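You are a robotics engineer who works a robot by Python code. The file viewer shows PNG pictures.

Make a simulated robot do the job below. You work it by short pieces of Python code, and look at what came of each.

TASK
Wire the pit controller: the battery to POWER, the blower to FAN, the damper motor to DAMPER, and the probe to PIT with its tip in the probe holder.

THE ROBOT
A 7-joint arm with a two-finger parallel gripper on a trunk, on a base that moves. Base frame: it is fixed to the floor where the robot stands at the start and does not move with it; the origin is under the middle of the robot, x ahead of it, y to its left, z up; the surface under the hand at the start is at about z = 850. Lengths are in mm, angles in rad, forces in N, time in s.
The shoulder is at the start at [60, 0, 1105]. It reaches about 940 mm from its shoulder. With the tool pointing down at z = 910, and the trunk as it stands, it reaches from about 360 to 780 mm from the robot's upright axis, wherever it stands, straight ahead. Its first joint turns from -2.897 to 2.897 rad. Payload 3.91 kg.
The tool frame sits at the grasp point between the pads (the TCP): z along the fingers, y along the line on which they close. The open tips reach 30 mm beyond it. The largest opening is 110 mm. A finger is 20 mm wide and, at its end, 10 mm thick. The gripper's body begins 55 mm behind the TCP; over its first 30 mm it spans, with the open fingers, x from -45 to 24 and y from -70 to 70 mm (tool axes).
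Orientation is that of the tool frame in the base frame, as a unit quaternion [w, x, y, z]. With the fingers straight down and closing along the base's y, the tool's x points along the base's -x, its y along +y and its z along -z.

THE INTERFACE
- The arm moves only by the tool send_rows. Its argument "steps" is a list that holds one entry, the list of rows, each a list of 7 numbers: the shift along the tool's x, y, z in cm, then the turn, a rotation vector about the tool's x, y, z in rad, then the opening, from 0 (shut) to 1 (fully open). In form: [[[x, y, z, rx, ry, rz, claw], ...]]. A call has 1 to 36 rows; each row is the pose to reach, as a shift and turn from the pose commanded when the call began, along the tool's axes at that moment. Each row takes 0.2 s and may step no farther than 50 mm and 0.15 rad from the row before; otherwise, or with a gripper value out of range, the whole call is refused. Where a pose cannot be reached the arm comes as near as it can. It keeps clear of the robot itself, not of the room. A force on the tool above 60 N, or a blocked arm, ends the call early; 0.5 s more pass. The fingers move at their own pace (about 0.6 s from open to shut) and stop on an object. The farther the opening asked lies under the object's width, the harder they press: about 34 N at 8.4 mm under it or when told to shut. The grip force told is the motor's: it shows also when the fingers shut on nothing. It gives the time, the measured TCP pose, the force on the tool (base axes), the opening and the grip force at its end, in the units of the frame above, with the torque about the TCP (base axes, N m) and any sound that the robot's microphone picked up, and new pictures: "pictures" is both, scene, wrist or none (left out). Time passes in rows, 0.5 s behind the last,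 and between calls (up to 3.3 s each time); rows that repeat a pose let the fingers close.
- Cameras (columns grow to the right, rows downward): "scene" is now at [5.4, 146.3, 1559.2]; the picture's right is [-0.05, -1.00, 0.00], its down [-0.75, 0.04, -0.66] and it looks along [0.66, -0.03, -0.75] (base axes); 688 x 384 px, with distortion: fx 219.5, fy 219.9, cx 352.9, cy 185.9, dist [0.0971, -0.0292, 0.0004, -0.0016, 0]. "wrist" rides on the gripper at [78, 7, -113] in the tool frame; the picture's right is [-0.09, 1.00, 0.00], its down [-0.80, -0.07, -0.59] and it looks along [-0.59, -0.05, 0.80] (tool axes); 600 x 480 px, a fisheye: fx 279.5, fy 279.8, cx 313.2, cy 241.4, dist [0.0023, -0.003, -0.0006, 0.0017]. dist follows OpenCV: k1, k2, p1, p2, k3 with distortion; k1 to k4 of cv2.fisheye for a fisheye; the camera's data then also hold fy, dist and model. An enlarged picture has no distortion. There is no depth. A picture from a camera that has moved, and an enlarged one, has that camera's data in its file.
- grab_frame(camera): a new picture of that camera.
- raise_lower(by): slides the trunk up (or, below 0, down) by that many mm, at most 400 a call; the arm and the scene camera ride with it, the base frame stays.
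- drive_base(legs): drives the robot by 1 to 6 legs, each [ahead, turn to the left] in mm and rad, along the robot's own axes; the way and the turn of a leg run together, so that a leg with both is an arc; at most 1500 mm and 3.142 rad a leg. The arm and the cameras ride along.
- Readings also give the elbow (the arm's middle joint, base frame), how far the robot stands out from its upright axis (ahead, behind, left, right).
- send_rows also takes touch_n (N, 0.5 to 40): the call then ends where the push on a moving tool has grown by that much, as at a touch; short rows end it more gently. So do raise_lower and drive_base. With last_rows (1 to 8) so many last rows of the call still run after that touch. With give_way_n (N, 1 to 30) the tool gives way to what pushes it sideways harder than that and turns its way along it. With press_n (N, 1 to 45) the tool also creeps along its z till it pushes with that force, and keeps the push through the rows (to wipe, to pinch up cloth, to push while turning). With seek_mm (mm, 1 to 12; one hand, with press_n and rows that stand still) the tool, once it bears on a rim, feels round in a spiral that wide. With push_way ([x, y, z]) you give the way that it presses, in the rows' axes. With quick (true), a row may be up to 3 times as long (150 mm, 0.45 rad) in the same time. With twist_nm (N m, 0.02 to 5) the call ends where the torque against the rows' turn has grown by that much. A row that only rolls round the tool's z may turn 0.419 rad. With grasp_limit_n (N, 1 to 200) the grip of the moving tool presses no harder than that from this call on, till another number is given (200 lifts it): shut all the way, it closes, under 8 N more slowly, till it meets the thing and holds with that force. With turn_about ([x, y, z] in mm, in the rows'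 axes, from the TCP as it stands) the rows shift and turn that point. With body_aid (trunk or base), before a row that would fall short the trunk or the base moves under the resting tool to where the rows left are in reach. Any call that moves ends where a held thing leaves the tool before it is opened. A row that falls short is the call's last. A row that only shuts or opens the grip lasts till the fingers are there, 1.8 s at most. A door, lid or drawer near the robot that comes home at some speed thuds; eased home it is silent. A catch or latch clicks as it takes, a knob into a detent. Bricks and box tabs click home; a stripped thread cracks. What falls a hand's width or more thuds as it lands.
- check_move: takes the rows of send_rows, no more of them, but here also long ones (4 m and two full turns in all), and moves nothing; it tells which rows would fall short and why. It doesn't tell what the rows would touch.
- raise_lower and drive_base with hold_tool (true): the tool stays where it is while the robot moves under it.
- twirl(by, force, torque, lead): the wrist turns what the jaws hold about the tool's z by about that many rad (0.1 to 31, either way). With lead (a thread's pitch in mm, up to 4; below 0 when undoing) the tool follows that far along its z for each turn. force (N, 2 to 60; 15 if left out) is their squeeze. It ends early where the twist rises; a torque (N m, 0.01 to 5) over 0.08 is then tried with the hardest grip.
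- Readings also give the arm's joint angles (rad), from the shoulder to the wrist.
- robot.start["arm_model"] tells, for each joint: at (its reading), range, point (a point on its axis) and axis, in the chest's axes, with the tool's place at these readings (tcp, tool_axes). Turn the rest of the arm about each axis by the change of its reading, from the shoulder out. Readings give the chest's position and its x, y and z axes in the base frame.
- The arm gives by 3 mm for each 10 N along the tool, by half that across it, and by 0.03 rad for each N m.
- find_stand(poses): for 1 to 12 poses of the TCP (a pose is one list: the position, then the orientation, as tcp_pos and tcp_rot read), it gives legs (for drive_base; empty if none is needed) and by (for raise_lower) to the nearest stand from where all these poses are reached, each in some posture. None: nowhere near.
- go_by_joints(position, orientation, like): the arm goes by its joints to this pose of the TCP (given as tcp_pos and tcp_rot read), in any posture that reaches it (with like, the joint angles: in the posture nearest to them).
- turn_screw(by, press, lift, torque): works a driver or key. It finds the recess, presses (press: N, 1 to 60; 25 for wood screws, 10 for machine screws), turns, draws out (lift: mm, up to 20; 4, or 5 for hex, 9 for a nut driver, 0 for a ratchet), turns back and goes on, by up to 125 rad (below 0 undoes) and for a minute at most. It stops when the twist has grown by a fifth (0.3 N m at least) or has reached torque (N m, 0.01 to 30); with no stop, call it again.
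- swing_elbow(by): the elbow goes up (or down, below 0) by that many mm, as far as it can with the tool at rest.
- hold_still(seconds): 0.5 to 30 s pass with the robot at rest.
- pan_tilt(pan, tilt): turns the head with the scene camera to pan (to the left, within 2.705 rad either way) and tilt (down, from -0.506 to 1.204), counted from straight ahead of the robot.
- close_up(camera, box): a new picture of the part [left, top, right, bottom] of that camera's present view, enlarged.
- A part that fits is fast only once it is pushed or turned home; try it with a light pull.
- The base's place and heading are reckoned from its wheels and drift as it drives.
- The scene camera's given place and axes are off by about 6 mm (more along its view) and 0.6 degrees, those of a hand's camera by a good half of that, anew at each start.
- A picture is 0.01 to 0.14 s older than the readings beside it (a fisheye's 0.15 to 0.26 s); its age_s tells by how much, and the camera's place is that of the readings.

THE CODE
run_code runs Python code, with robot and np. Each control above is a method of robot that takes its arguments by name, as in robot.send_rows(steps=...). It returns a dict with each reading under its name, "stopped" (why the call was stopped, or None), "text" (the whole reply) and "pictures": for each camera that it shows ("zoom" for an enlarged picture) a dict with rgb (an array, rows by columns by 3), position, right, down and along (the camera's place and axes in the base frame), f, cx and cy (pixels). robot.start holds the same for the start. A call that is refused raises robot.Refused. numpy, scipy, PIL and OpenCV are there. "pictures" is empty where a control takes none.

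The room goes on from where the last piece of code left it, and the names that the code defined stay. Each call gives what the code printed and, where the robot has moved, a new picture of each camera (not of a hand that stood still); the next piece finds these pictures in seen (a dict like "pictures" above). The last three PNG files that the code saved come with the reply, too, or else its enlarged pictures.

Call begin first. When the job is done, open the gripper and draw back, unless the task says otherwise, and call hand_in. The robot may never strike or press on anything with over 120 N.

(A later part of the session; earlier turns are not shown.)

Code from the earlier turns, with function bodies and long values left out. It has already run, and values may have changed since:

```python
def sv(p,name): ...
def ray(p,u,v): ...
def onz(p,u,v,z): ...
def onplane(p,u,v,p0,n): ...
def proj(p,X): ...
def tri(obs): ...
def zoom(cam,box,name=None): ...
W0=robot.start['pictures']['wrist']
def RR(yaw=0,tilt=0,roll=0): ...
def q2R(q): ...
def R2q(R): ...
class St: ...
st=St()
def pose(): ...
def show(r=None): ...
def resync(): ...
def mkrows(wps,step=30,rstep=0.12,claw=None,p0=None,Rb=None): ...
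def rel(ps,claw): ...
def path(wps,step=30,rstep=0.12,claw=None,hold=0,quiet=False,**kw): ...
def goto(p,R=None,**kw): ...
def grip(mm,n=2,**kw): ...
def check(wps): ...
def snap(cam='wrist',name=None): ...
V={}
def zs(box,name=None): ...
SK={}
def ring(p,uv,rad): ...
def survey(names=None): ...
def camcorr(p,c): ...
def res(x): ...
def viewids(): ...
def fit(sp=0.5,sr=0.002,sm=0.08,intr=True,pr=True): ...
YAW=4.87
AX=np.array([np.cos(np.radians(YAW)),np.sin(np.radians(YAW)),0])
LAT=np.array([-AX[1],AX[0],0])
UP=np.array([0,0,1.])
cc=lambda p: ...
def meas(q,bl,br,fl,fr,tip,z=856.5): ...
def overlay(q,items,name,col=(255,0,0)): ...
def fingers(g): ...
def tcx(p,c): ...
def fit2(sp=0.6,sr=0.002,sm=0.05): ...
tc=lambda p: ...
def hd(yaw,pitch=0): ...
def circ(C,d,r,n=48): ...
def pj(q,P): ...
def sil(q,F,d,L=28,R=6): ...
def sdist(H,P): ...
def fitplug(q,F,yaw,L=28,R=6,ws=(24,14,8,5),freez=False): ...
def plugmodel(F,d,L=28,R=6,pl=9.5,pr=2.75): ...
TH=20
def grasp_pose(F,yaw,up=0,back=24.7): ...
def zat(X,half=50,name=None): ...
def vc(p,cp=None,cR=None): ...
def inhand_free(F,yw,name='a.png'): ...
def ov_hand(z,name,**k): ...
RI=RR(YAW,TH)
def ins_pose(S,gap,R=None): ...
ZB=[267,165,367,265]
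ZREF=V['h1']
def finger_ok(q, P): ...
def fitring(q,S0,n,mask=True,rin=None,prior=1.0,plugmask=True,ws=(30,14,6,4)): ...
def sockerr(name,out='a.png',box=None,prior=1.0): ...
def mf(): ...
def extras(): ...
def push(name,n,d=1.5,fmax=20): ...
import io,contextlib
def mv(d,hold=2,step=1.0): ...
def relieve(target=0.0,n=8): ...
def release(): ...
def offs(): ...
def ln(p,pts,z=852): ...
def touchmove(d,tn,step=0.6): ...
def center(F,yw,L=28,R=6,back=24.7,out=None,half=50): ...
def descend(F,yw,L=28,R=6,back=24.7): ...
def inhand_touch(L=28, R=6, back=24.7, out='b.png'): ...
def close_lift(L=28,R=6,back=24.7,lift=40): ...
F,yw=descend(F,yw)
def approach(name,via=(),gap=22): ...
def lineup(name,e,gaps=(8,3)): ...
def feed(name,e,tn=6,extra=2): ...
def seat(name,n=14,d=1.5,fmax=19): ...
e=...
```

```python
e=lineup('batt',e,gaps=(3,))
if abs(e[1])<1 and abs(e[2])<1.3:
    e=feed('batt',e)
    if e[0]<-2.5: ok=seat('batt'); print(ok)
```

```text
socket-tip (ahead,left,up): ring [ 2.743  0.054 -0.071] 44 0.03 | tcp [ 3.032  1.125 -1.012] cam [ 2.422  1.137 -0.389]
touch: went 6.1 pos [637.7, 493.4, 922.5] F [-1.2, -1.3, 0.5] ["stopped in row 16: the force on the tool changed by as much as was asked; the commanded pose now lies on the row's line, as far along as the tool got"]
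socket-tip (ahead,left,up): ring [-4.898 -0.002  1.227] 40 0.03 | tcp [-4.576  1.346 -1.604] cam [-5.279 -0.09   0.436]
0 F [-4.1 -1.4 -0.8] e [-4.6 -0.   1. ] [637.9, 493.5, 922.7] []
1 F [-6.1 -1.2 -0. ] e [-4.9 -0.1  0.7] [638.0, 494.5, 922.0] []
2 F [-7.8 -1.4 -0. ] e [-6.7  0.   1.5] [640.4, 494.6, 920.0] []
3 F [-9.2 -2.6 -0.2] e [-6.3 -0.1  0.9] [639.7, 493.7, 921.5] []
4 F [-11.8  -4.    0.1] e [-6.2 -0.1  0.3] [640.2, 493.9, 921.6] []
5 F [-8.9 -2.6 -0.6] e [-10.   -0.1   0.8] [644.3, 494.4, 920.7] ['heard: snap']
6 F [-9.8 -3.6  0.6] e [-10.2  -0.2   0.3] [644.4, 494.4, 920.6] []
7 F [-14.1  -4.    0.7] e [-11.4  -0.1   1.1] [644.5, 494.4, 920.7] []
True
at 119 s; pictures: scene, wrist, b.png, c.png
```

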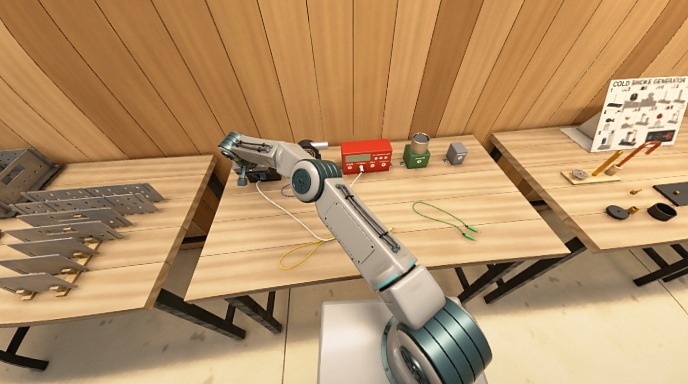

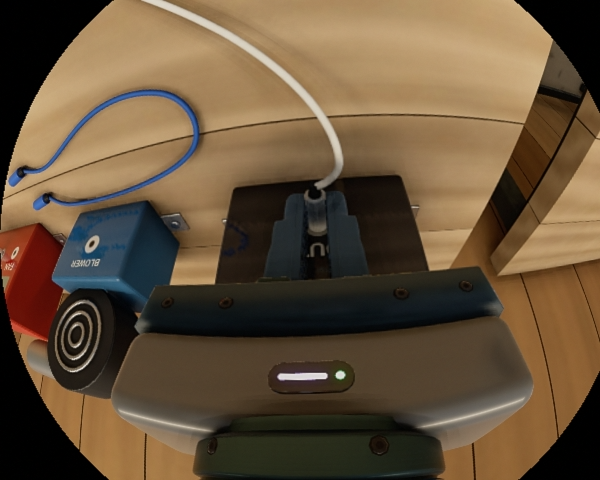

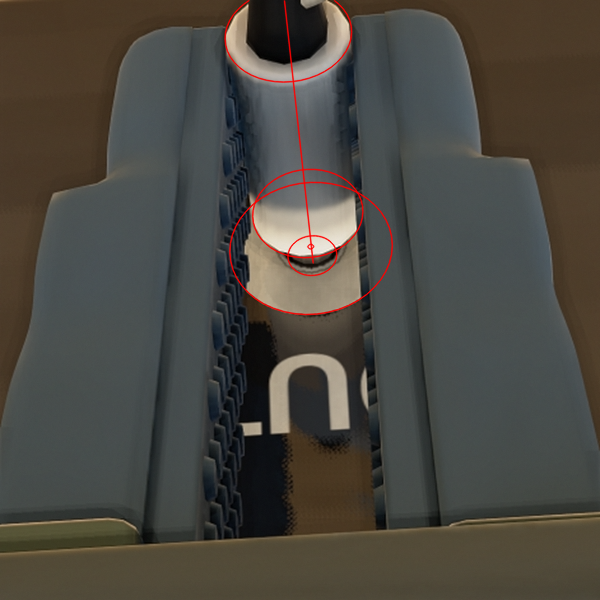

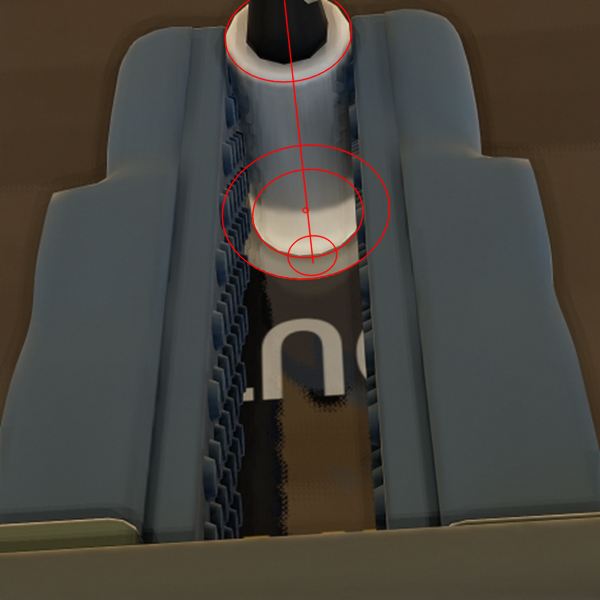

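```python
def finish(name):
    with contextlib.redirect_stdout(io.StringIO()): relieve(0)
    relieve(2.5); S,e=sockerr(name,None)
    with contextlib.redirect_stdout(io.StringIO()): relieve(-0.3)
    print('rest force',mf())
    release(); offs()
    return zat(SK[name]-15*AX,60,'a.png')
z=finish('batt')
path([((560,300,1000),RR(YAW,25))],hold=3,claw=26/110); offs()
w=snap(); V['bw']=w
q=tc(w)
for uv in [(155,286),(481,267),(136,329),(503,313)]: print('z=-55',onz(q,*uv,-55),'x=24',onplane(q,*uv,(24,0,0),np.array([1.,0,0])))
for uv in [(112,395),(533,375),(140,335),(500,318)]: print('x=24',onplane(q,*uv,(24,0,0),np.array([1.,0,0])))
V['bz']=zat(np.array([690,280,910.]),85,'b.png'); V['bz2']=zat(np.array([635,210,856.]),50,'c.png')
```

```text
F [ 2.4  3.5 -1. ] [644.2, 494.0, 920.3] []
socket-tip (ahead,left,up): ring [-10.584  -0.046   0.666] 16 0.028 | tcp [-11.149   1.098   0.55 ] cam [-10.023   1.185   0.696]
rest force [-0.64 -0.05 -1.45]
t 128.7 pos [602.3, 490.6, 982.8] rot [0.172, -0.041, 0.984, 0.009] F [0.4, 0.1, 0.1] M [-0.01, 0.02, -0.01] gap 25.8 gf 0.1 stop None
    ['mean force: [-0.39, -0.25, 0.28]', "joints allow a turn about the tool's z of: [2.618, -4.189]"]
meas-cmd [ 0.426 -1.797 -0.49 ] [ 3.359  3.112 -1.076]
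t 130.8 pos [558.0, 302.2, 998.2] rot [0.214, -0.043, 0.976, 0.009] F [0.2, -1.0, -0.3] M [-0.01, 0.01, -0.02] gap 25.8 gf 0.1 stop None
    ['mean force: [-0.18, -0.34, 0.09]', "joints allow a turn about the tool's z of: [3.316, -4.538]"]
meas-cmd [-2.   2.2 -1.8] [-1.236  4.586  2.875]
z=-55 [ 22.116 -56.768 -55.   ] x=24 [ 24.    -54.812 -56.942]
z=-55 [ 21.72   56.814 -55.   ] x=24 [ 24.     54.865 -57.335]
z=-55 [ -5.609 -83.765 -55.   ] x=24 [ 24.    -53.629 -75.854]
z=-55 [ -7.757  79.552 -55.   ] x=24 [ 24.     53.282 -76.831]
x=24 [ 24.    -52.138 -98.653]
x=24 [ 24.     53.303 -97.418]
x=24 [ 24.    -50.96  -77.917]
x=24 [ 24.     51.451 -78.289]
at 131 s; pictures: scene, wrist, a.png, b.png, c.png
```

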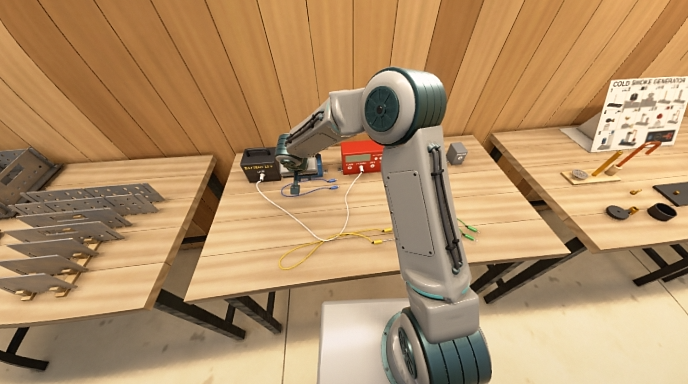

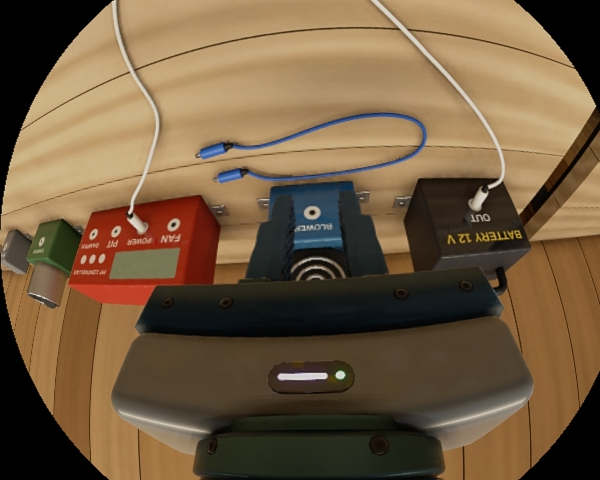

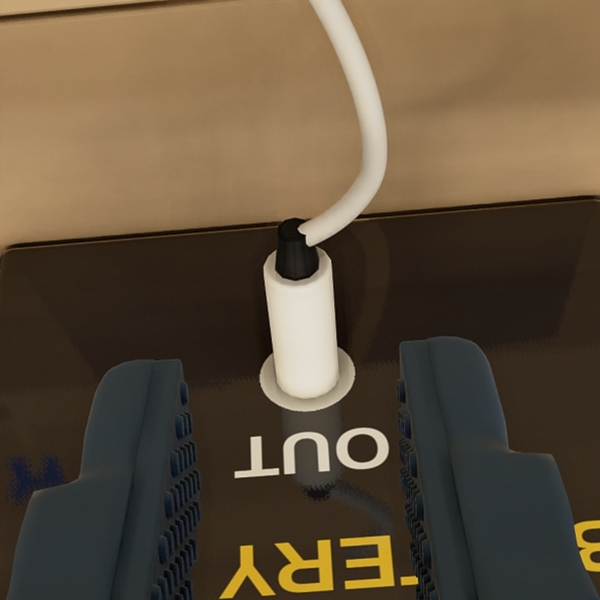

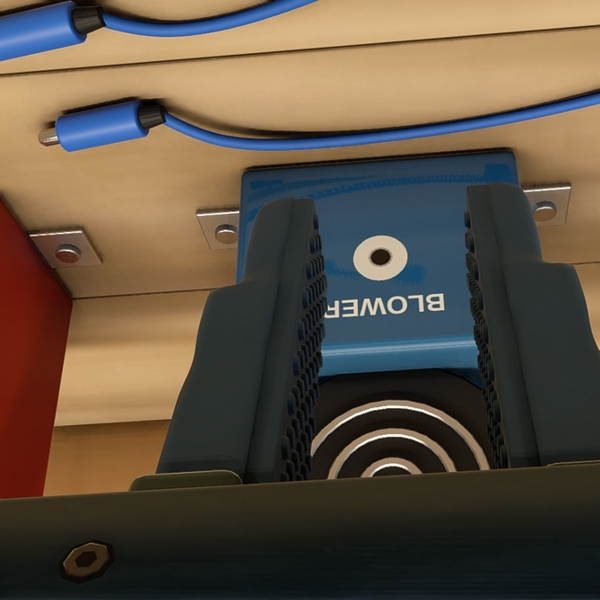

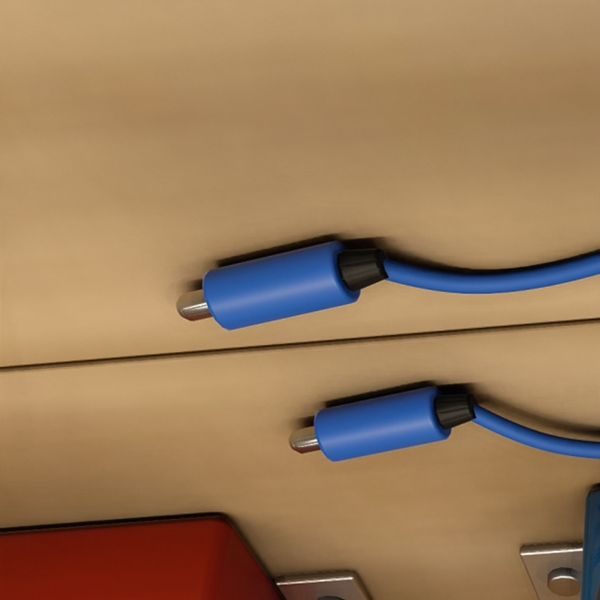

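```python
q=cc(V['bz2'])
def guess(q,back,front,z=856):
    B=onz(q,*back,z);F=onz(q,*front,z); d=F-B; return F,np.degrees(np.arctan2(d[1],d[0]))
Fb1,yb1,e1=fitplug(q,*guess(q,(348,268),(212,303))); Fb2,yb2,e2=fitplug(q,*guess(q,(442,411),(321,436)))
print(Fb1,yb1,e1,Fb2,yb2,e2)
print('pin',(onz(q,177,310,856)-Fb1)@hd(yb1),np.linalg.norm(onz(q,195,291,856)-onz(q,201,320,856)))
overlay(q,plugmodel(Fb1,hd(yb1))+plugmodel(Fb2,hd(yb2)),'a.png')
qb=cc(V['bz']); print('blower box',[onplane(qb,*uv,SK['blow'],AX) for uv in [(243,167),(514,150),(400,345)]])
print('blue len',ln(cc(w),[(232,146),(250,148),(280,142),(320,127),(360,117),(400,114),(420,122),(426,138),(418,153),(390,164),(340,173),(290,178),(265,177),(248,171)]))
p,R=grasp_pose(Fb1,yb1,up=25); print(p)
check([((560,230,1000),R),(p,R),grasp_pose(Fb1,yb1)])
path([((550,240,1000),R),(p+[-20,0,40],R),(p,R)],step=20,hold=3); offs(); print(st.r['joint angles'],st.r['elbow'])
_=center(Fb1,yb1,out='b.png')
s4=zoom('scene',[260,110,400,210],'c.png')
```

```text
[624.539 189.275 856.   ] -75.78498923907657 0.6588721266390642 [664.137 199.084 856.   ] -75.55987667769766 0.49516475657988024
pin 9.694230971360328 7.69118632676086
blower box [array([688.423, 255.254, 850.852]), array([680.163, 352.204, 852.573]), array([683.881, 308.565, 928.651])]
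blue len 442.4460945817307
[618.473 213.218 906.611]
every row is in reach
t 135.3 pos [616.7, 211.4, 904.5] rot [0.137, 0.605, 0.777, -0.107] F [-0.4, -0.6, -0.5] M [-0.02, 0.02, 0.0] gap 25.8 gf 0.0 stop None
    ['mean force: [0.25, 0.17, 0.21]', "joints allow a turn about the tool's z of: [1.745, -5.411]"]
meas-cmd [-1.773 -1.818 -2.111] [-0.493  0.399 -0.547]
[-0.278, 0.942, 0.325, 1.4, -0.71, 1.045, 2.243] [371.3, 102.1, 1299.4]
plug [624.633 188.706 855.998] -76.3 fit 0.5 cmd frame [627.038 191.323 858.681] -76.3
at 135 s; pictures: scene, wrist, a.png, b.png, c.png
```

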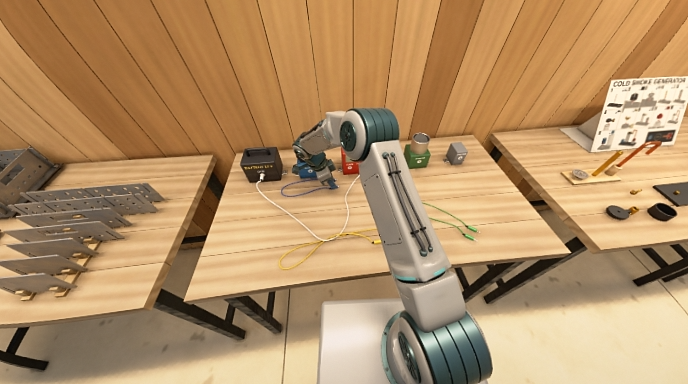

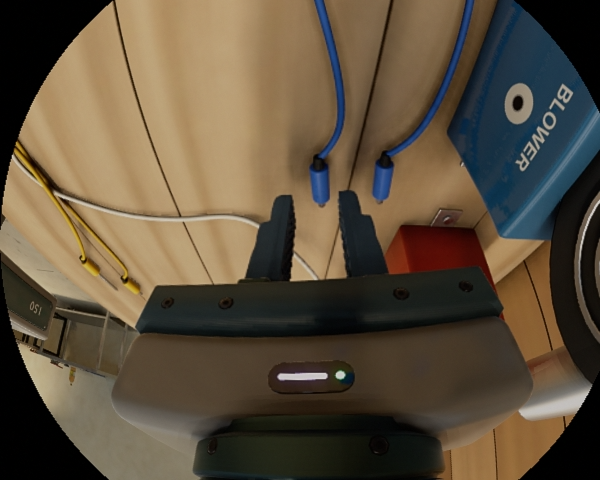

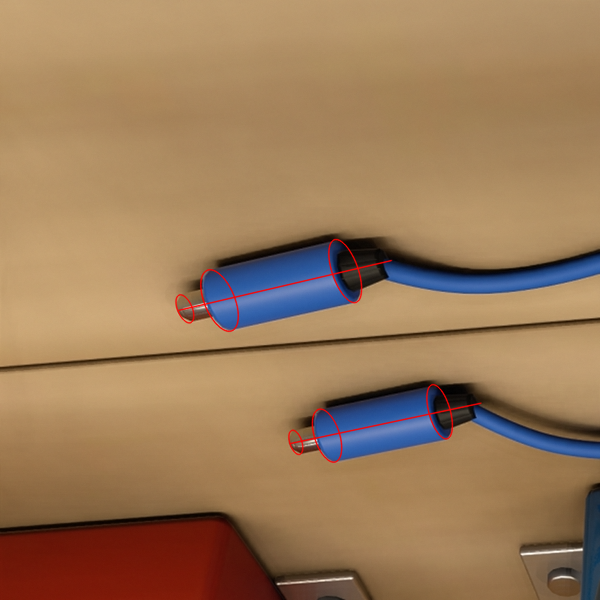

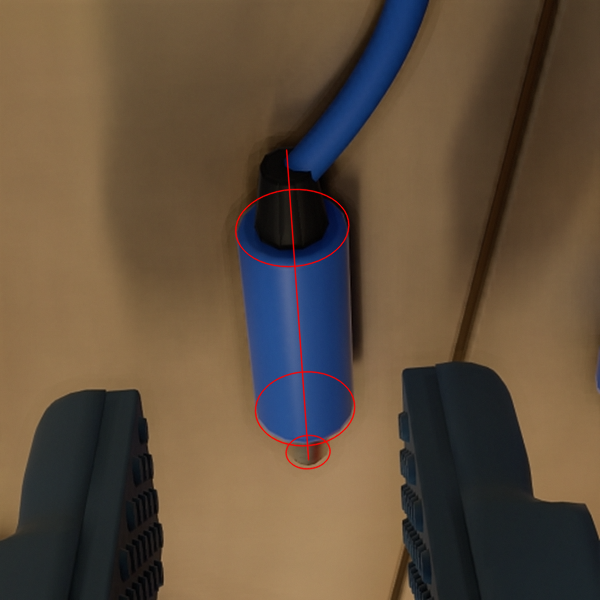

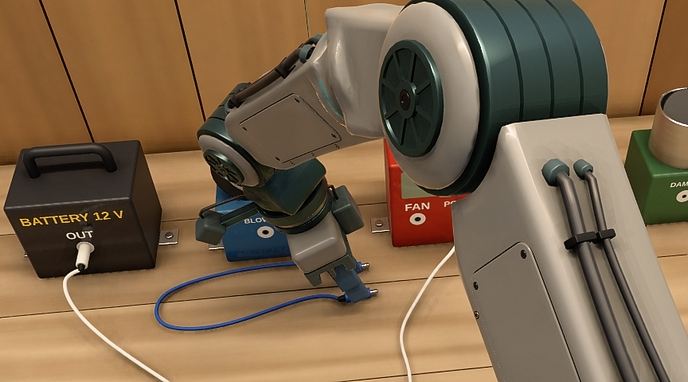

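```python
F,yw=descend(Fb1,-76.2)
close_lift()
```

```text
plug [624.636 188.703 855.998] -76.3 fit 0.5 cmd frame [627.041 191.32  858.681] -76.2
plug [624.177 188.076 856.   ] -76.3 fit 0.52 cmd frame [625.934 188.908 856.572] -76.2
touch: went 7.6 pos [619.8, 212.2, 881.2] F [-0.4, 0.0, 0.6] ["stopped in row 12: the force on the tool changed by as much as was asked; the commanded pose now lies on the row's line, as far along as the tool got"]
ahead 24.18 side 0.47 yawerr -0.04 fit 0.56 free dz -0.34
ahead 25.39 side 0.14 yawerr -0.02 fit 0.54 free dz -0.45
t 142.4 pos [619.8, 211.4, 883.1] rot [0.137, 0.609, 0.774, -0.106] F [-0.5, -0.6, 0.1] M [-0.03, 0.03, -0.03] gap 10.3 gf 33.5 stop None
    ['mean force: [-0.18, 0.05, -0.26]', "joints allow a turn about the tool's z of: [1.745, -5.411]"]
t 143.7 pos [620.0, 211.7, 924.0] rot [0.137, 0.609, 0.774, -0.107] F [0.2, 0.9, -0.4] M [-0.01, -0.01, -0.01] gap 10.3 gf 34.2 stop None
    ['mean force: [0.15, 0.37, -0.02]', "joints allow a turn about the tool's z of: [1.745, -5.411]"]
[-14.827  -0.05   33.505] [-0.94   0.     0.342]
at 144 s; pictures: scene, wrist, a.png, b.png, c.png
```

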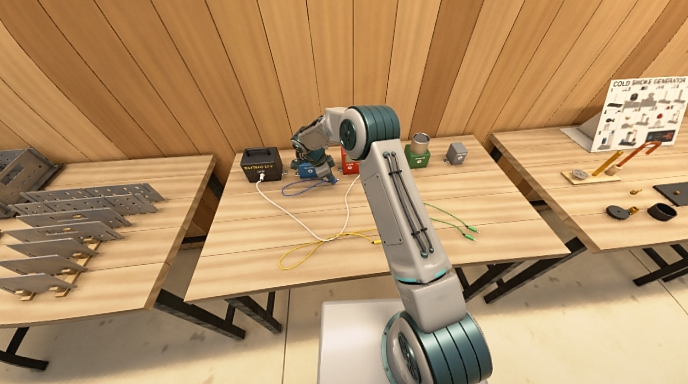

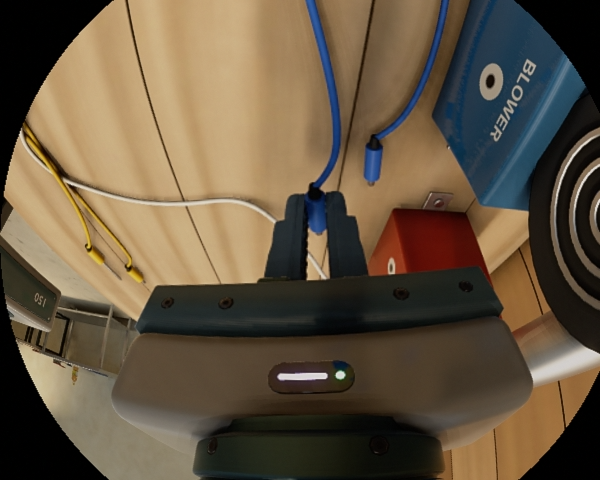

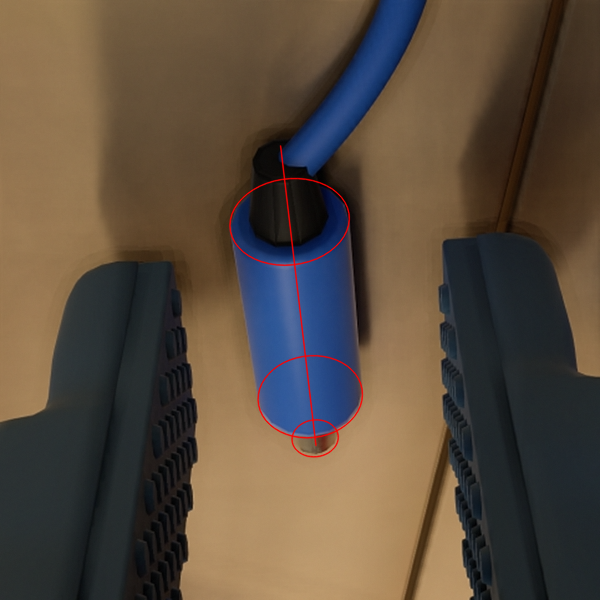

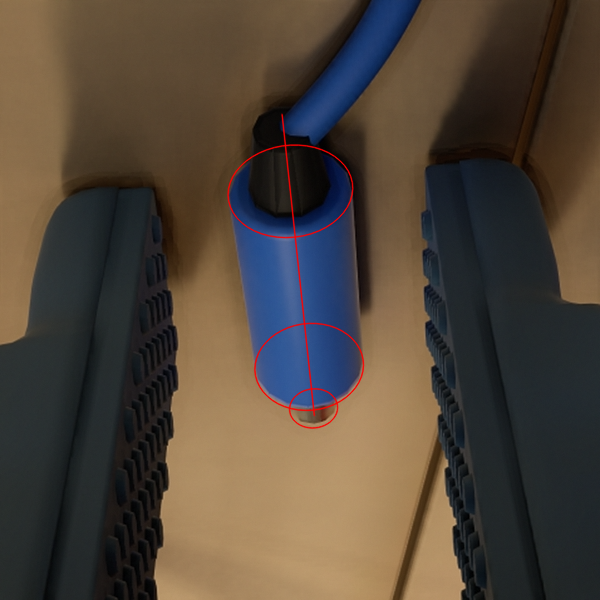

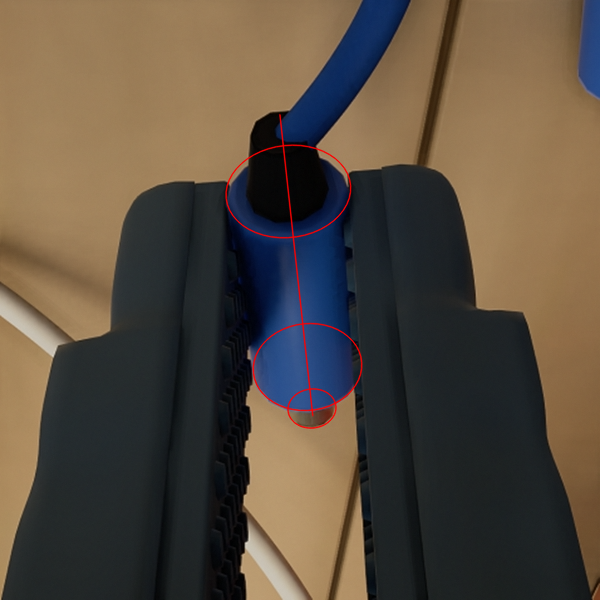

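```python
wp=[((540,215,970),st.cR),((440,220,1060),RR(-30,TH)),((370,220,1140),RR(0,10))]
check(wp)
path(wp,step=15,rstep=0.06,hold=3); print(st.r['joint angles'],st.r['elbow'])
s4=zoom('scene',[230,130,400,260],'c.png')
```

```text
every row is in reach
t 150.7 pos [368.6, 218.1, 1141.1] rot [0.087, 0.001, 0.996, 0.003] F [0.8, 0.3, 0.3] M [-0.01, 0.0, 0.0] gap 10.3 gf 34.2 stop None
    ['mean force: [-0.18, -0.02, 0.13]', "joints allow a turn about the tool's z of: [2.269, -3.665]"]
[0.009, -0.037, 0.665, 2.126, -0.101, 0.904, 0.717] [78.3, 23.8, 1485.5]
at 152 s; pictures: scene, wrist, c.png
```

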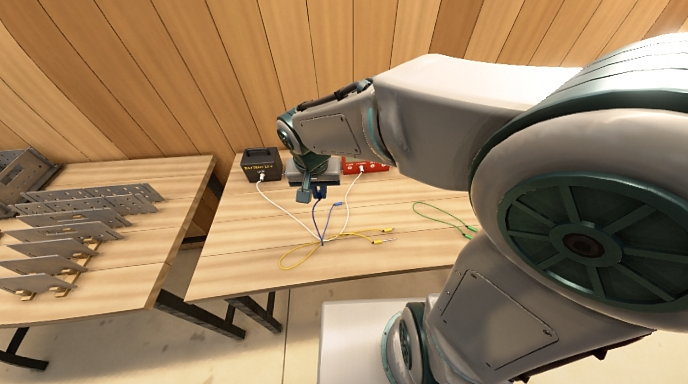

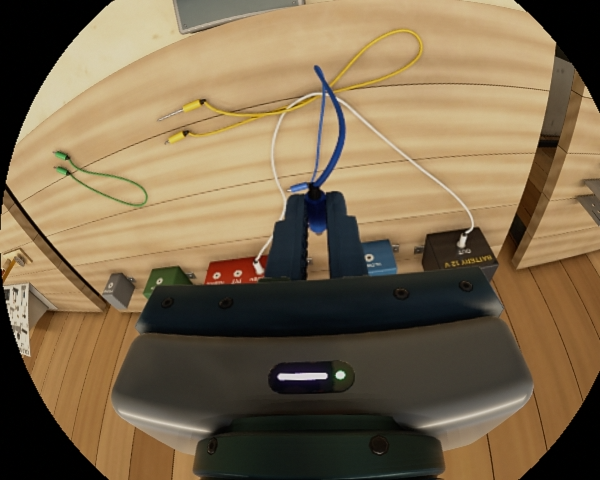

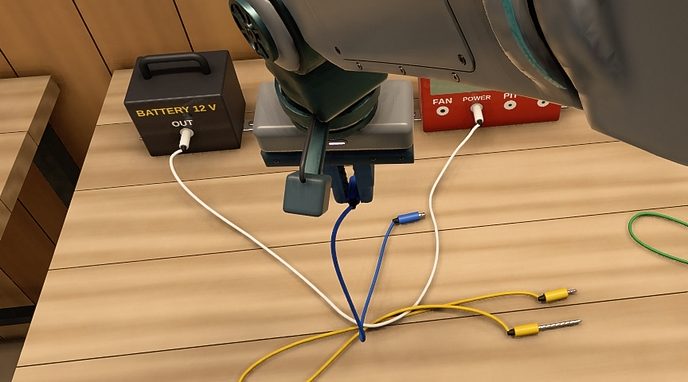

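```python
e=approach('blow',[((470,290,1070),RR(0,TH)),((560,300,980),RI)])
s4=zoom('scene',[230,130,400,260],'c.png')
```

```text
every row is in reach
t 156.8 pos [628.4, 297.6, 920.3] rot [0.172, -0.04, 0.984, 0.009] F [0.3, 0.0, -0.5] M [-0.01, -0.02, 0.02] gap 10.3 gf 34.4 stop None
    ['mean force: [-0.01, 0.56, -0.26]', "joints allow a turn about the tool's z of: [3.316, -4.189]"]
meas-cmd [ 0.733 -0.587 -0.469] [ 3.706  3.127 -3.044]
[-0.222, 0.878, 0.469, 1.541, -0.904, 0.632, 1.105]
socket-tip (ahead,left,up): ring [20.765 -0.011  1.605] 119 0.032 | tcp [21.39   0.716  0.624] cam [21.408  1.046  0.139]
at 157 s; pictures: scene, wrist, a.png, c.png
```

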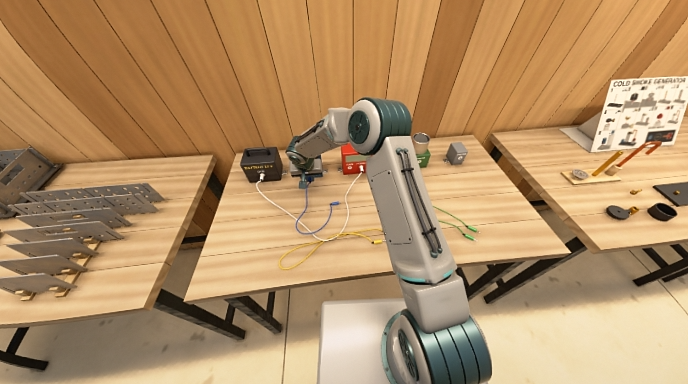

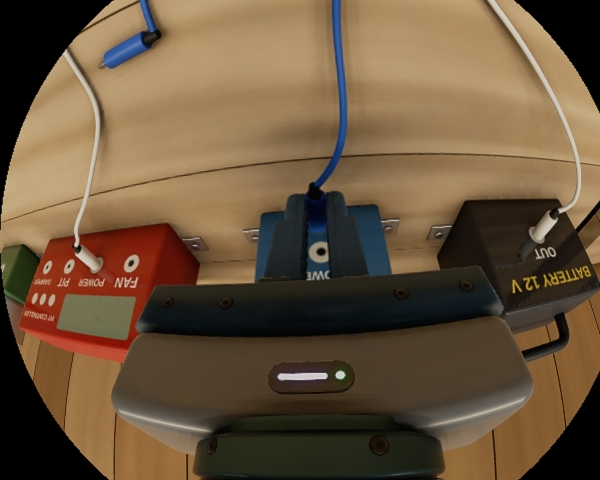

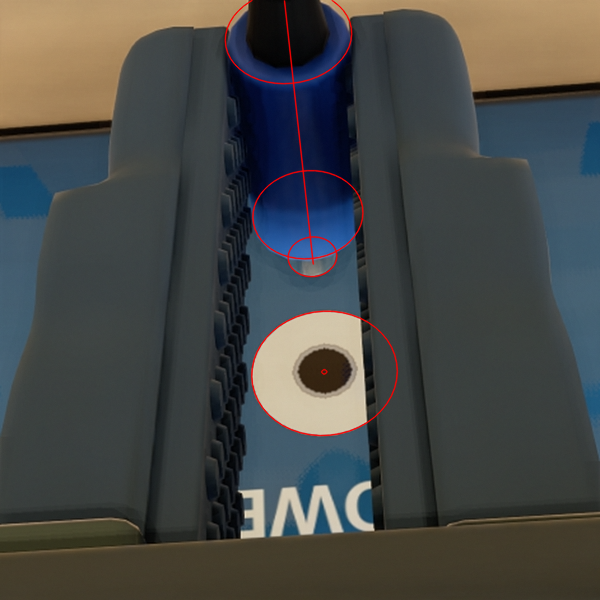

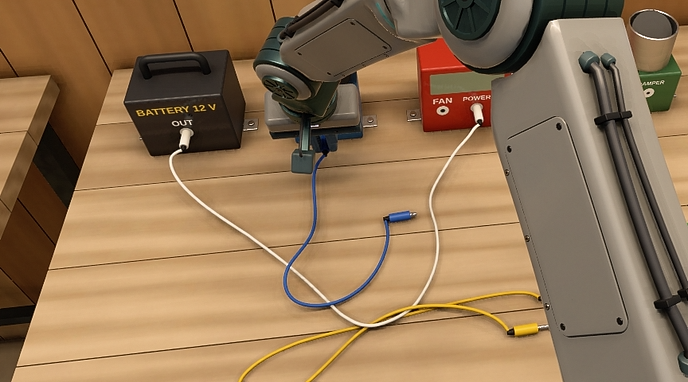

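```python
def insert(name,e,tol=(0.8,1.1)):
    e=e.copy(); e[2]-=0.7
    e=lineup(name,e)
    for k in range(3):
        if abs(e[1])<tol[0] and abs(e[2])<tol[1]: break
        e=lineup(name,e*[1,.8,.8],gaps=(3,))
    else: return False
    e=feed(name,e)
    if e[0]<-2.5: return seat(name)
    return False
print(insert('blow',e))
```

```text
socket-tip (ahead,left,up): ring [9.262 0.387 0.007] 63 0.032 | tcp [ 9.484  1.087 -0.511] cam [10.419  0.928 -0.613]
socket-tip (ahead,left,up): ring [ 4.251 -0.705 -1.07 ] 41 0.032 | tcp [ 4.497  0.189 -1.621] cam [ 3.98  -0.919 -0.56 ]
touch: went 6.6 pos [653.2, 300.6, 922.0] F [-1.6, -1.3, 0.5] ["stopped in row 17: the force on the tool changed by as much as was asked; the commanded pose now lies on the row's line, as far along as the tool got"]
socket-tip (ahead,left,up): ring [-3.048 -0.163 -0.688] 38 0.029 | tcp [-3.563 -0.121 -1.138] cam [-2.547  0.006 -0.653]
0 F [-4.   1.5 -1.1] e [-3.4 -0.1 -0.5] [653.4, 300.5, 922.3] []
1 F [-7.8  0.4  0.2] e [-3.7 -0.2 -0.5] [653.7, 300.6, 922.3] []
2 F [-8.5 -0.1  0.5] e [-4.6 -0.1 -0.2] [654.2, 299.3, 922.2] []
3 F [-11.5  -0.4   0.4] e [-6.2 -0.1  0.4] [656.4, 300.4, 921.8] []
4 F [-9.5  0.7  0. ] e [-8.2 -0.1  0.2] [658.1, 301.2, 922.1] []
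5 F [-9.   0.9 -0.5] e [-9.9 -0.1  0.2] [659.7, 299.9, 921.9] ['heard: snap']
6 F [-11.8  -0.6  -1.8] e [-10.   -0.1   0.2] [659.8, 299.8, 921.9] []
7 F [-16.6  -0.6  -1.4] e [-9.7 -0.1 -0. ] [659.9, 299.8, 922.0] []
True
at 171 s; pictures: scene, wrist, b.png, c.png
```

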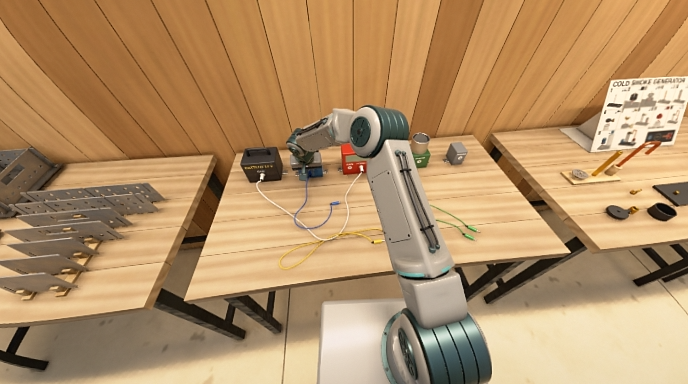

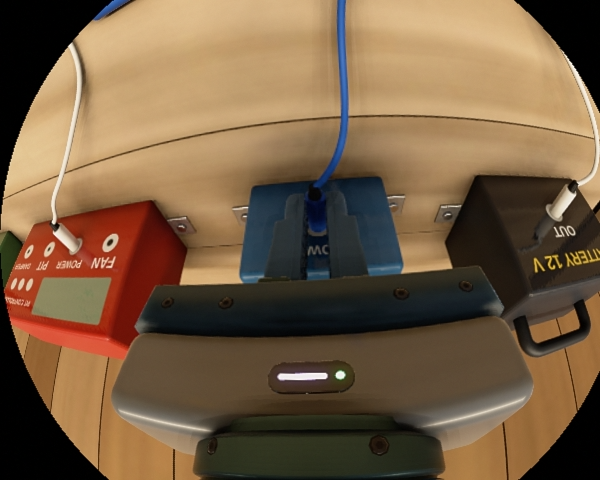

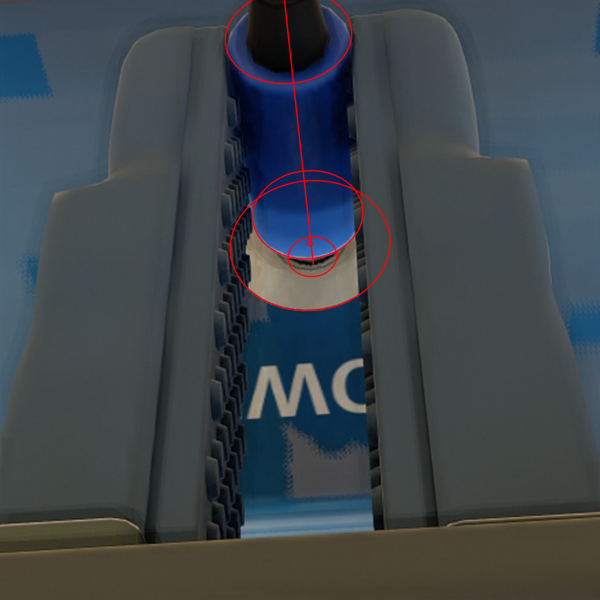

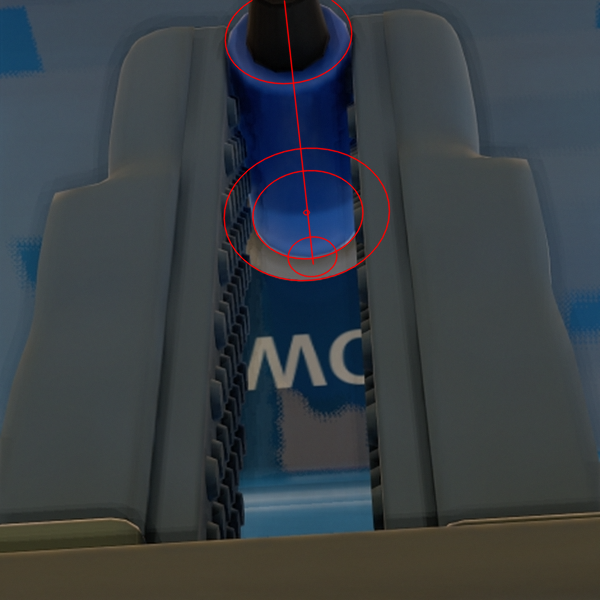

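```python
z=finish('blow')
path([((560,260,980),RR(-30,TH)),((535,215,950),RR(-75,TH))],step=20,hold=3); offs()
z=zat(np.array([540,190,856.]),60,'b.png')
```

```text
F [ 2.7  1.3 -0.1] [659.4, 299.7, 921.4] []
socket-tip (ahead,left,up): ring [-9.757 -0.11   0.196] 15 0.03 | tcp [-9.894  1.022 -0.773] cam [-9.613 -0.686  0.561]
rest force [-0.25  0.11 -1.64]
t 181.2 pos [616.6, 296.5, 982.9] rot [0.173, -0.04, 0.984, 0.01] F [-0.8, -0.5, 0.2] M [0.0, 0.01, -0.01] gap 26.3 gf 0.0 stop None
    ['mean force: [-0.03, 0.48, 0.22]', "joints allow a turn about the tool's z of: [3.316, -4.189]"]
meas-cmd [-0.503 -1.098  1.158] [ 5.757  1.242 -2.712]
t 184.5 pos [535.7, 214.6, 950.5] rot [0.136, 0.598, 0.783, -0.106] F [0.5, -0.1, 0.2] M [0.0, 0.01, 0.0] gap 26.3 gf 0.1 stop None
    ['mean force: [0.18, 0.05, -0.42]', "joints allow a turn about the tool's z of: [1.92, -5.585]"]
meas-cmd [ 0.7 -0.4  0.5] [1.605 3.892 3.948]
at 185 s; pictures: scene, wrist, a.png, b.png
```

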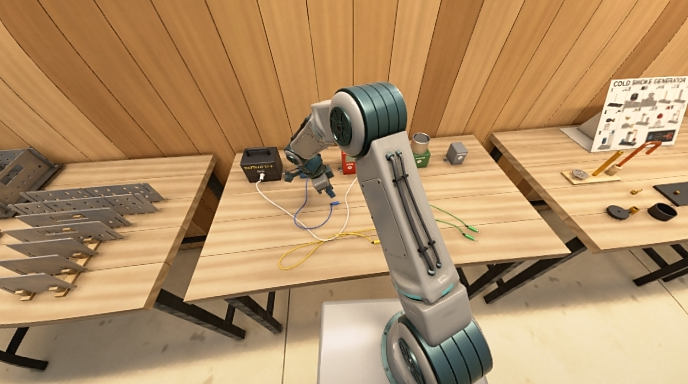

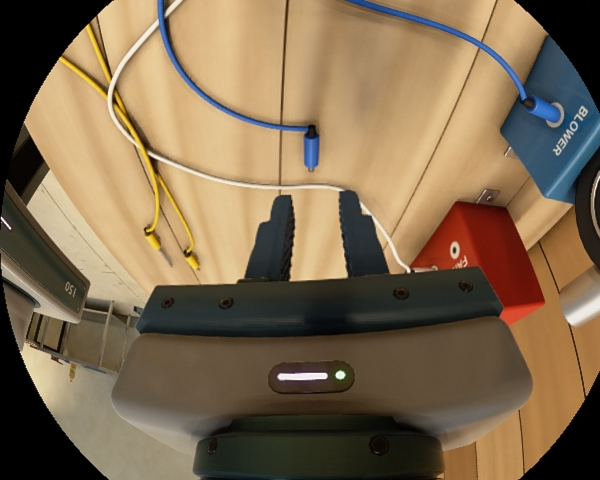

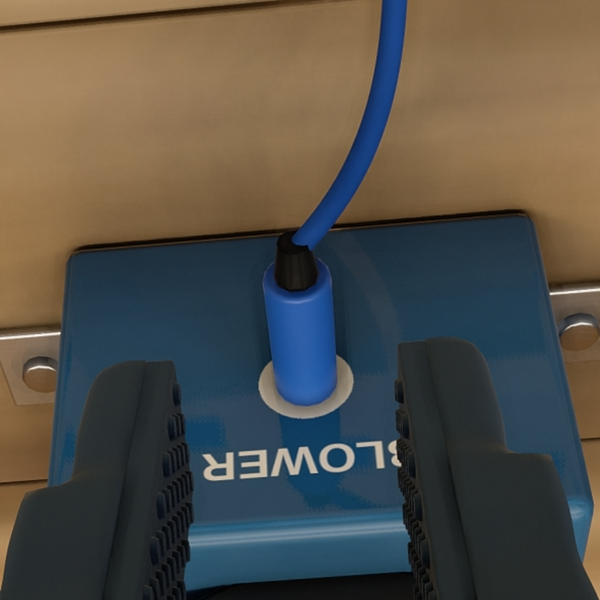

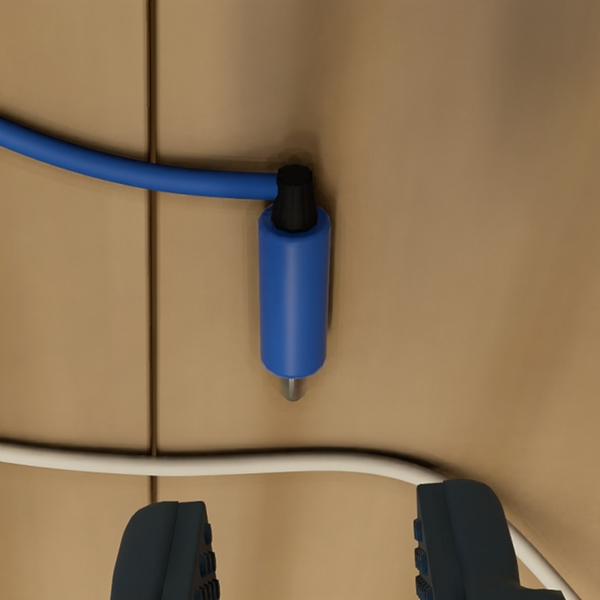

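```python
q=cc(z); F,yw,e=fitplug(q,*guess(q,(295,222),(292,355))); print(F,yw,e)
p,R=grasp_pose(F,yw,up=25); goto(p,R,step=15,hold=2)
F,yw=descend(F,yw)
close_lift()
```

```text
[539.825 183.249 855.999] -80.32332067990707 0.9645349746341687
t 185.6 pos [536.4, 206.7, 907.3] rot [0.133, 0.635, 0.753, -0.11] F [-0.3, -0.5, 1.3] M [-0.05, 0.02, 0.02] gap 26.3 gf 0.0 stop None
    ['mean force: [0.41, -0.2, -0.2]', "joints allow a turn about the tool's z of: [1.92, -5.76]"]
plug [540.211 182.261 855.997] -80.4 fit 0.99 cmd frame [539.654 183.848 855.414] -80.5
plug [539.766 182.018 855.999] -80.4 fit 0.48 cmd frame [539.857 183.074 854.694] -80.6
touch: went 6.0 pos [537.1, 207.0, 880.5] F [0.8, -0.6, 1.0] ["stopped in row 11: the force on the tool changed by as much as was asked; the commanded pose now lies on the row's line, as far along as the tool got"]
ahead 23.83 side 0.05 yawerr 0.27 fit 0.53 free dz -0.81
ahead 25.49 side 0.68 yawerr 0.24 fit 0.52 free dz -0.75
t 192.8 pos [536.0, 208.1, 882.4] rot [0.134, 0.638, 0.75, -0.112] F [0.4, 0.3, 0.4] M [-0.02, 0.0, 0.01] gap 10.7 gf 34.0 stop None
    ['mean force: [0.15, 0.14, 0.28]', "joints allow a turn about the tool's z of: [1.92, -5.76]"]
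t 194.1 pos [535.9, 207.6, 921.5] rot [0.134, 0.638, 0.75, -0.112] F [-0.6, -0.1, 0.5] M [0.02, 0.02, 0.03] gap 10.7 gf 34.0 stop None
    ['mean force: [0.2, -0.04, -0.44]', "joints allow a turn about the tool's z of: [1.92, -5.76]"]
[-14.916  -0.05   33.538] [-0.94   0.     0.342]
at 194 s; pictures: scene, wrist, a.png, b.png, c.png
```

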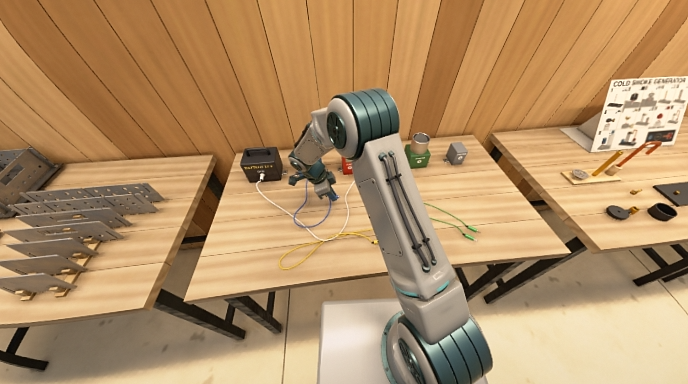

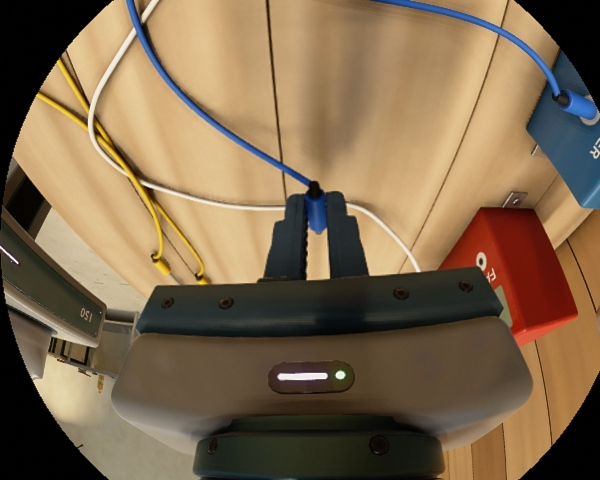

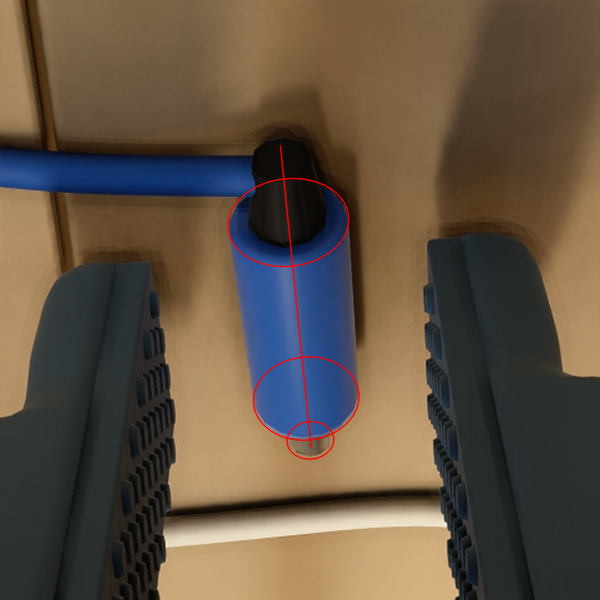

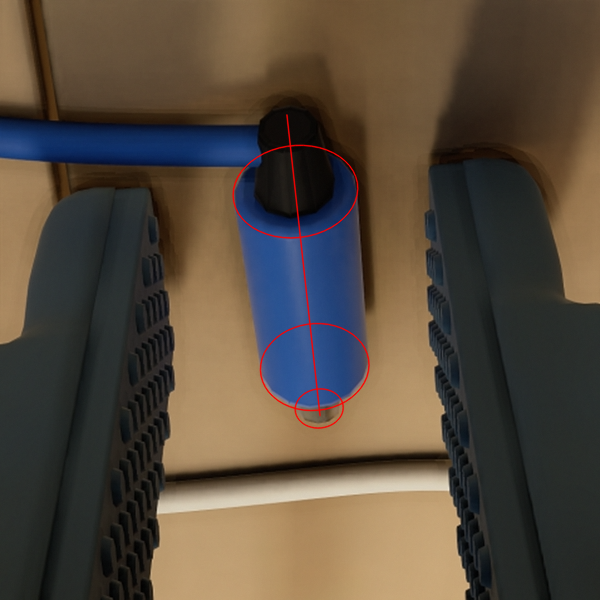

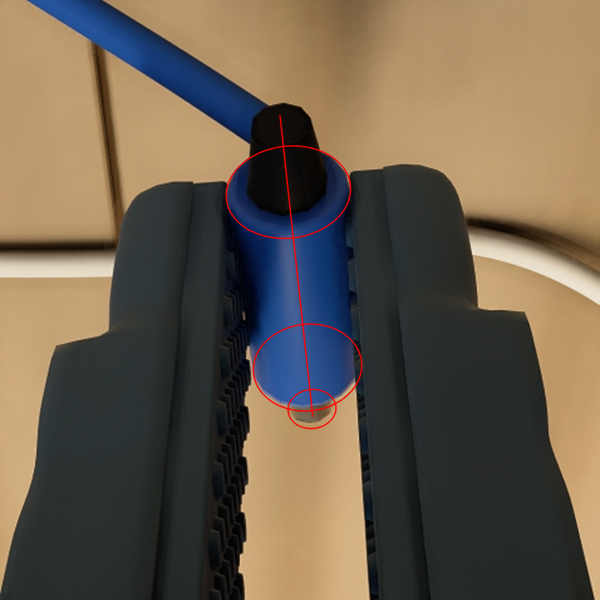

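```python
def nudge(du,dv):
    q=tc(ZREF); s=((st.Fh-q['position'])@q['along'])/q['f']; st.Fh=st.Fh+du*s*q['right']+dv*s*q['down']
nudge(0,-5.5)
e=approach('FAN',[((550,195,950),st.cR),((590,140,955),RI)])
```

```text
every row is in reach
t 200.0 pos [641.9, 128.7, 921.5] rot [0.174, -0.043, 0.984, 0.008] F [0.0, 0.3, 0.1] M [0.02, 0.04, 0.02] gap 10.7 gf 33.8 stop None
    ['mean force: [-0.03, -0.02, -0.3]', "joints allow a turn about the tool's z of: [3.665, -4.014]"]
meas-cmd [-0.262 -0.132  0.185] [ 0.864 -0.937  2.483]
[0.119, 0.78, 0.489, 1.754, -0.923, 0.469, 0.894]
socket-tip (ahead,left,up): ring [22.519 -1.365  0.214] 108 0.035 | tcp [22.245 -0.053 -0.243] cam [23.174 -1.898 -0.624]
at 200 s; pictures: scene, wrist, a.png
```

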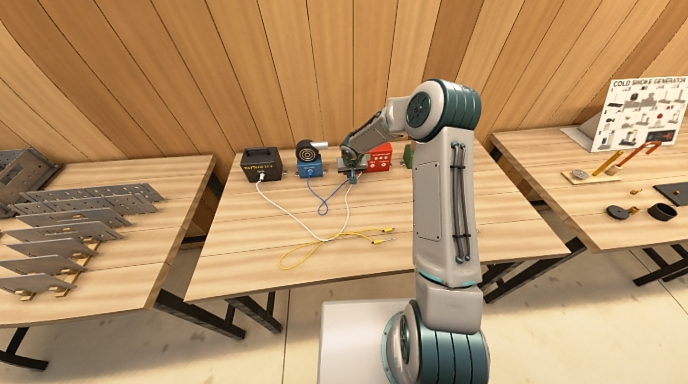

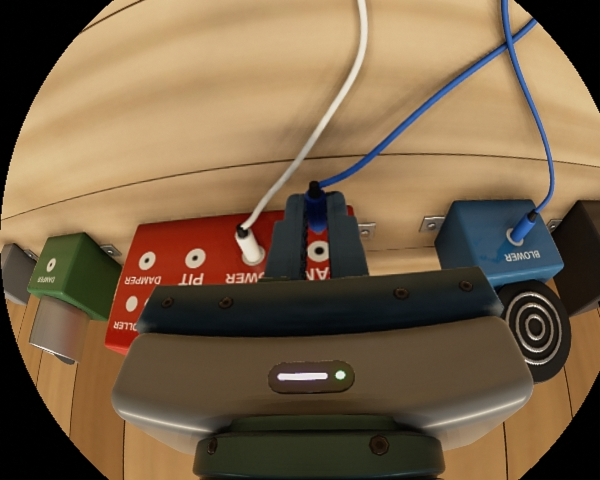

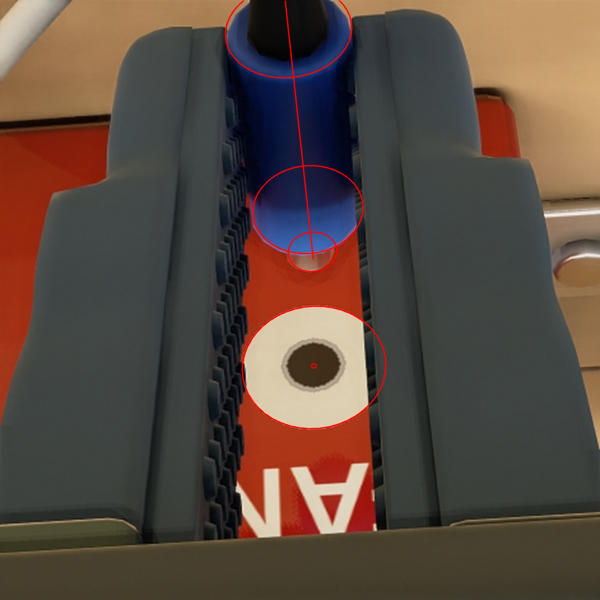

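```python
ok=insert('FAN',e); print(ok)
```

```text
socket-tip (ahead,left,up): ring [7.927 1.342 0.287] 82 0.033 | tcp [ 8.303  2.374 -1.331] cam [8.273 1.947 0.741]
socket-tip (ahead,left,up): ring [ 3.038 -0.211 -0.032] 44 0.031 | tcp [ 3.312  0.402 -1.124] cam [ 2.66  -0.313 -0.64 ]
touch: went 7.8 pos [669.5, 130.9, 921.8] F [-0.5, -0.8, -0.5] ["stopped in row 16: the force on the tool changed by as much as was asked; the commanded pose now lies on the row's line, as far along as the tool got"]
socket-tip (ahead,left,up): ring [-4.615  0.001  0.566] 40 0.031 | tcp [-5.16   0.283 -0.21 ] cam [-4.119  1.303  0.369]
0 F [-2.3 -0.3 -2. ] e [-4.7  0.   0.6] [669.4, 130.7, 921.6] []
1 F [-6.4  0.  -1.4] e [-5.3  0.   1. ] [669.7, 130.8, 921.8] []
2 F [-8.2 -0.4 -1.3] e [-5.8  0.   0.9] [670.2, 131.4, 922.5] []
3 F [-10.    0.    1.3] e [-5.2 -0.   0.1] [669.3, 130.3, 921.9] []
4 F [-11.7   0.3  -0.5] e [-5.3 -0.1 -0.3] [669.5, 130.0, 922.0] []
5 F [-8.8  0.6  0.2] e [-9.3  0.   0.6] [672.9, 130.1, 921.8] ['heard: snap']
6 F [-12.2  -0.   -1.6] e [-9.7 -0.1  0. ] [674.5, 131.4, 921.9] []
7 F [-15.   -1.   -1.5] e [-9.7 -0.1  0. ] [674.5, 131.5, 921.9] []
True
at 214 s; pictures: scene, wrist, b.png, c.png
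```

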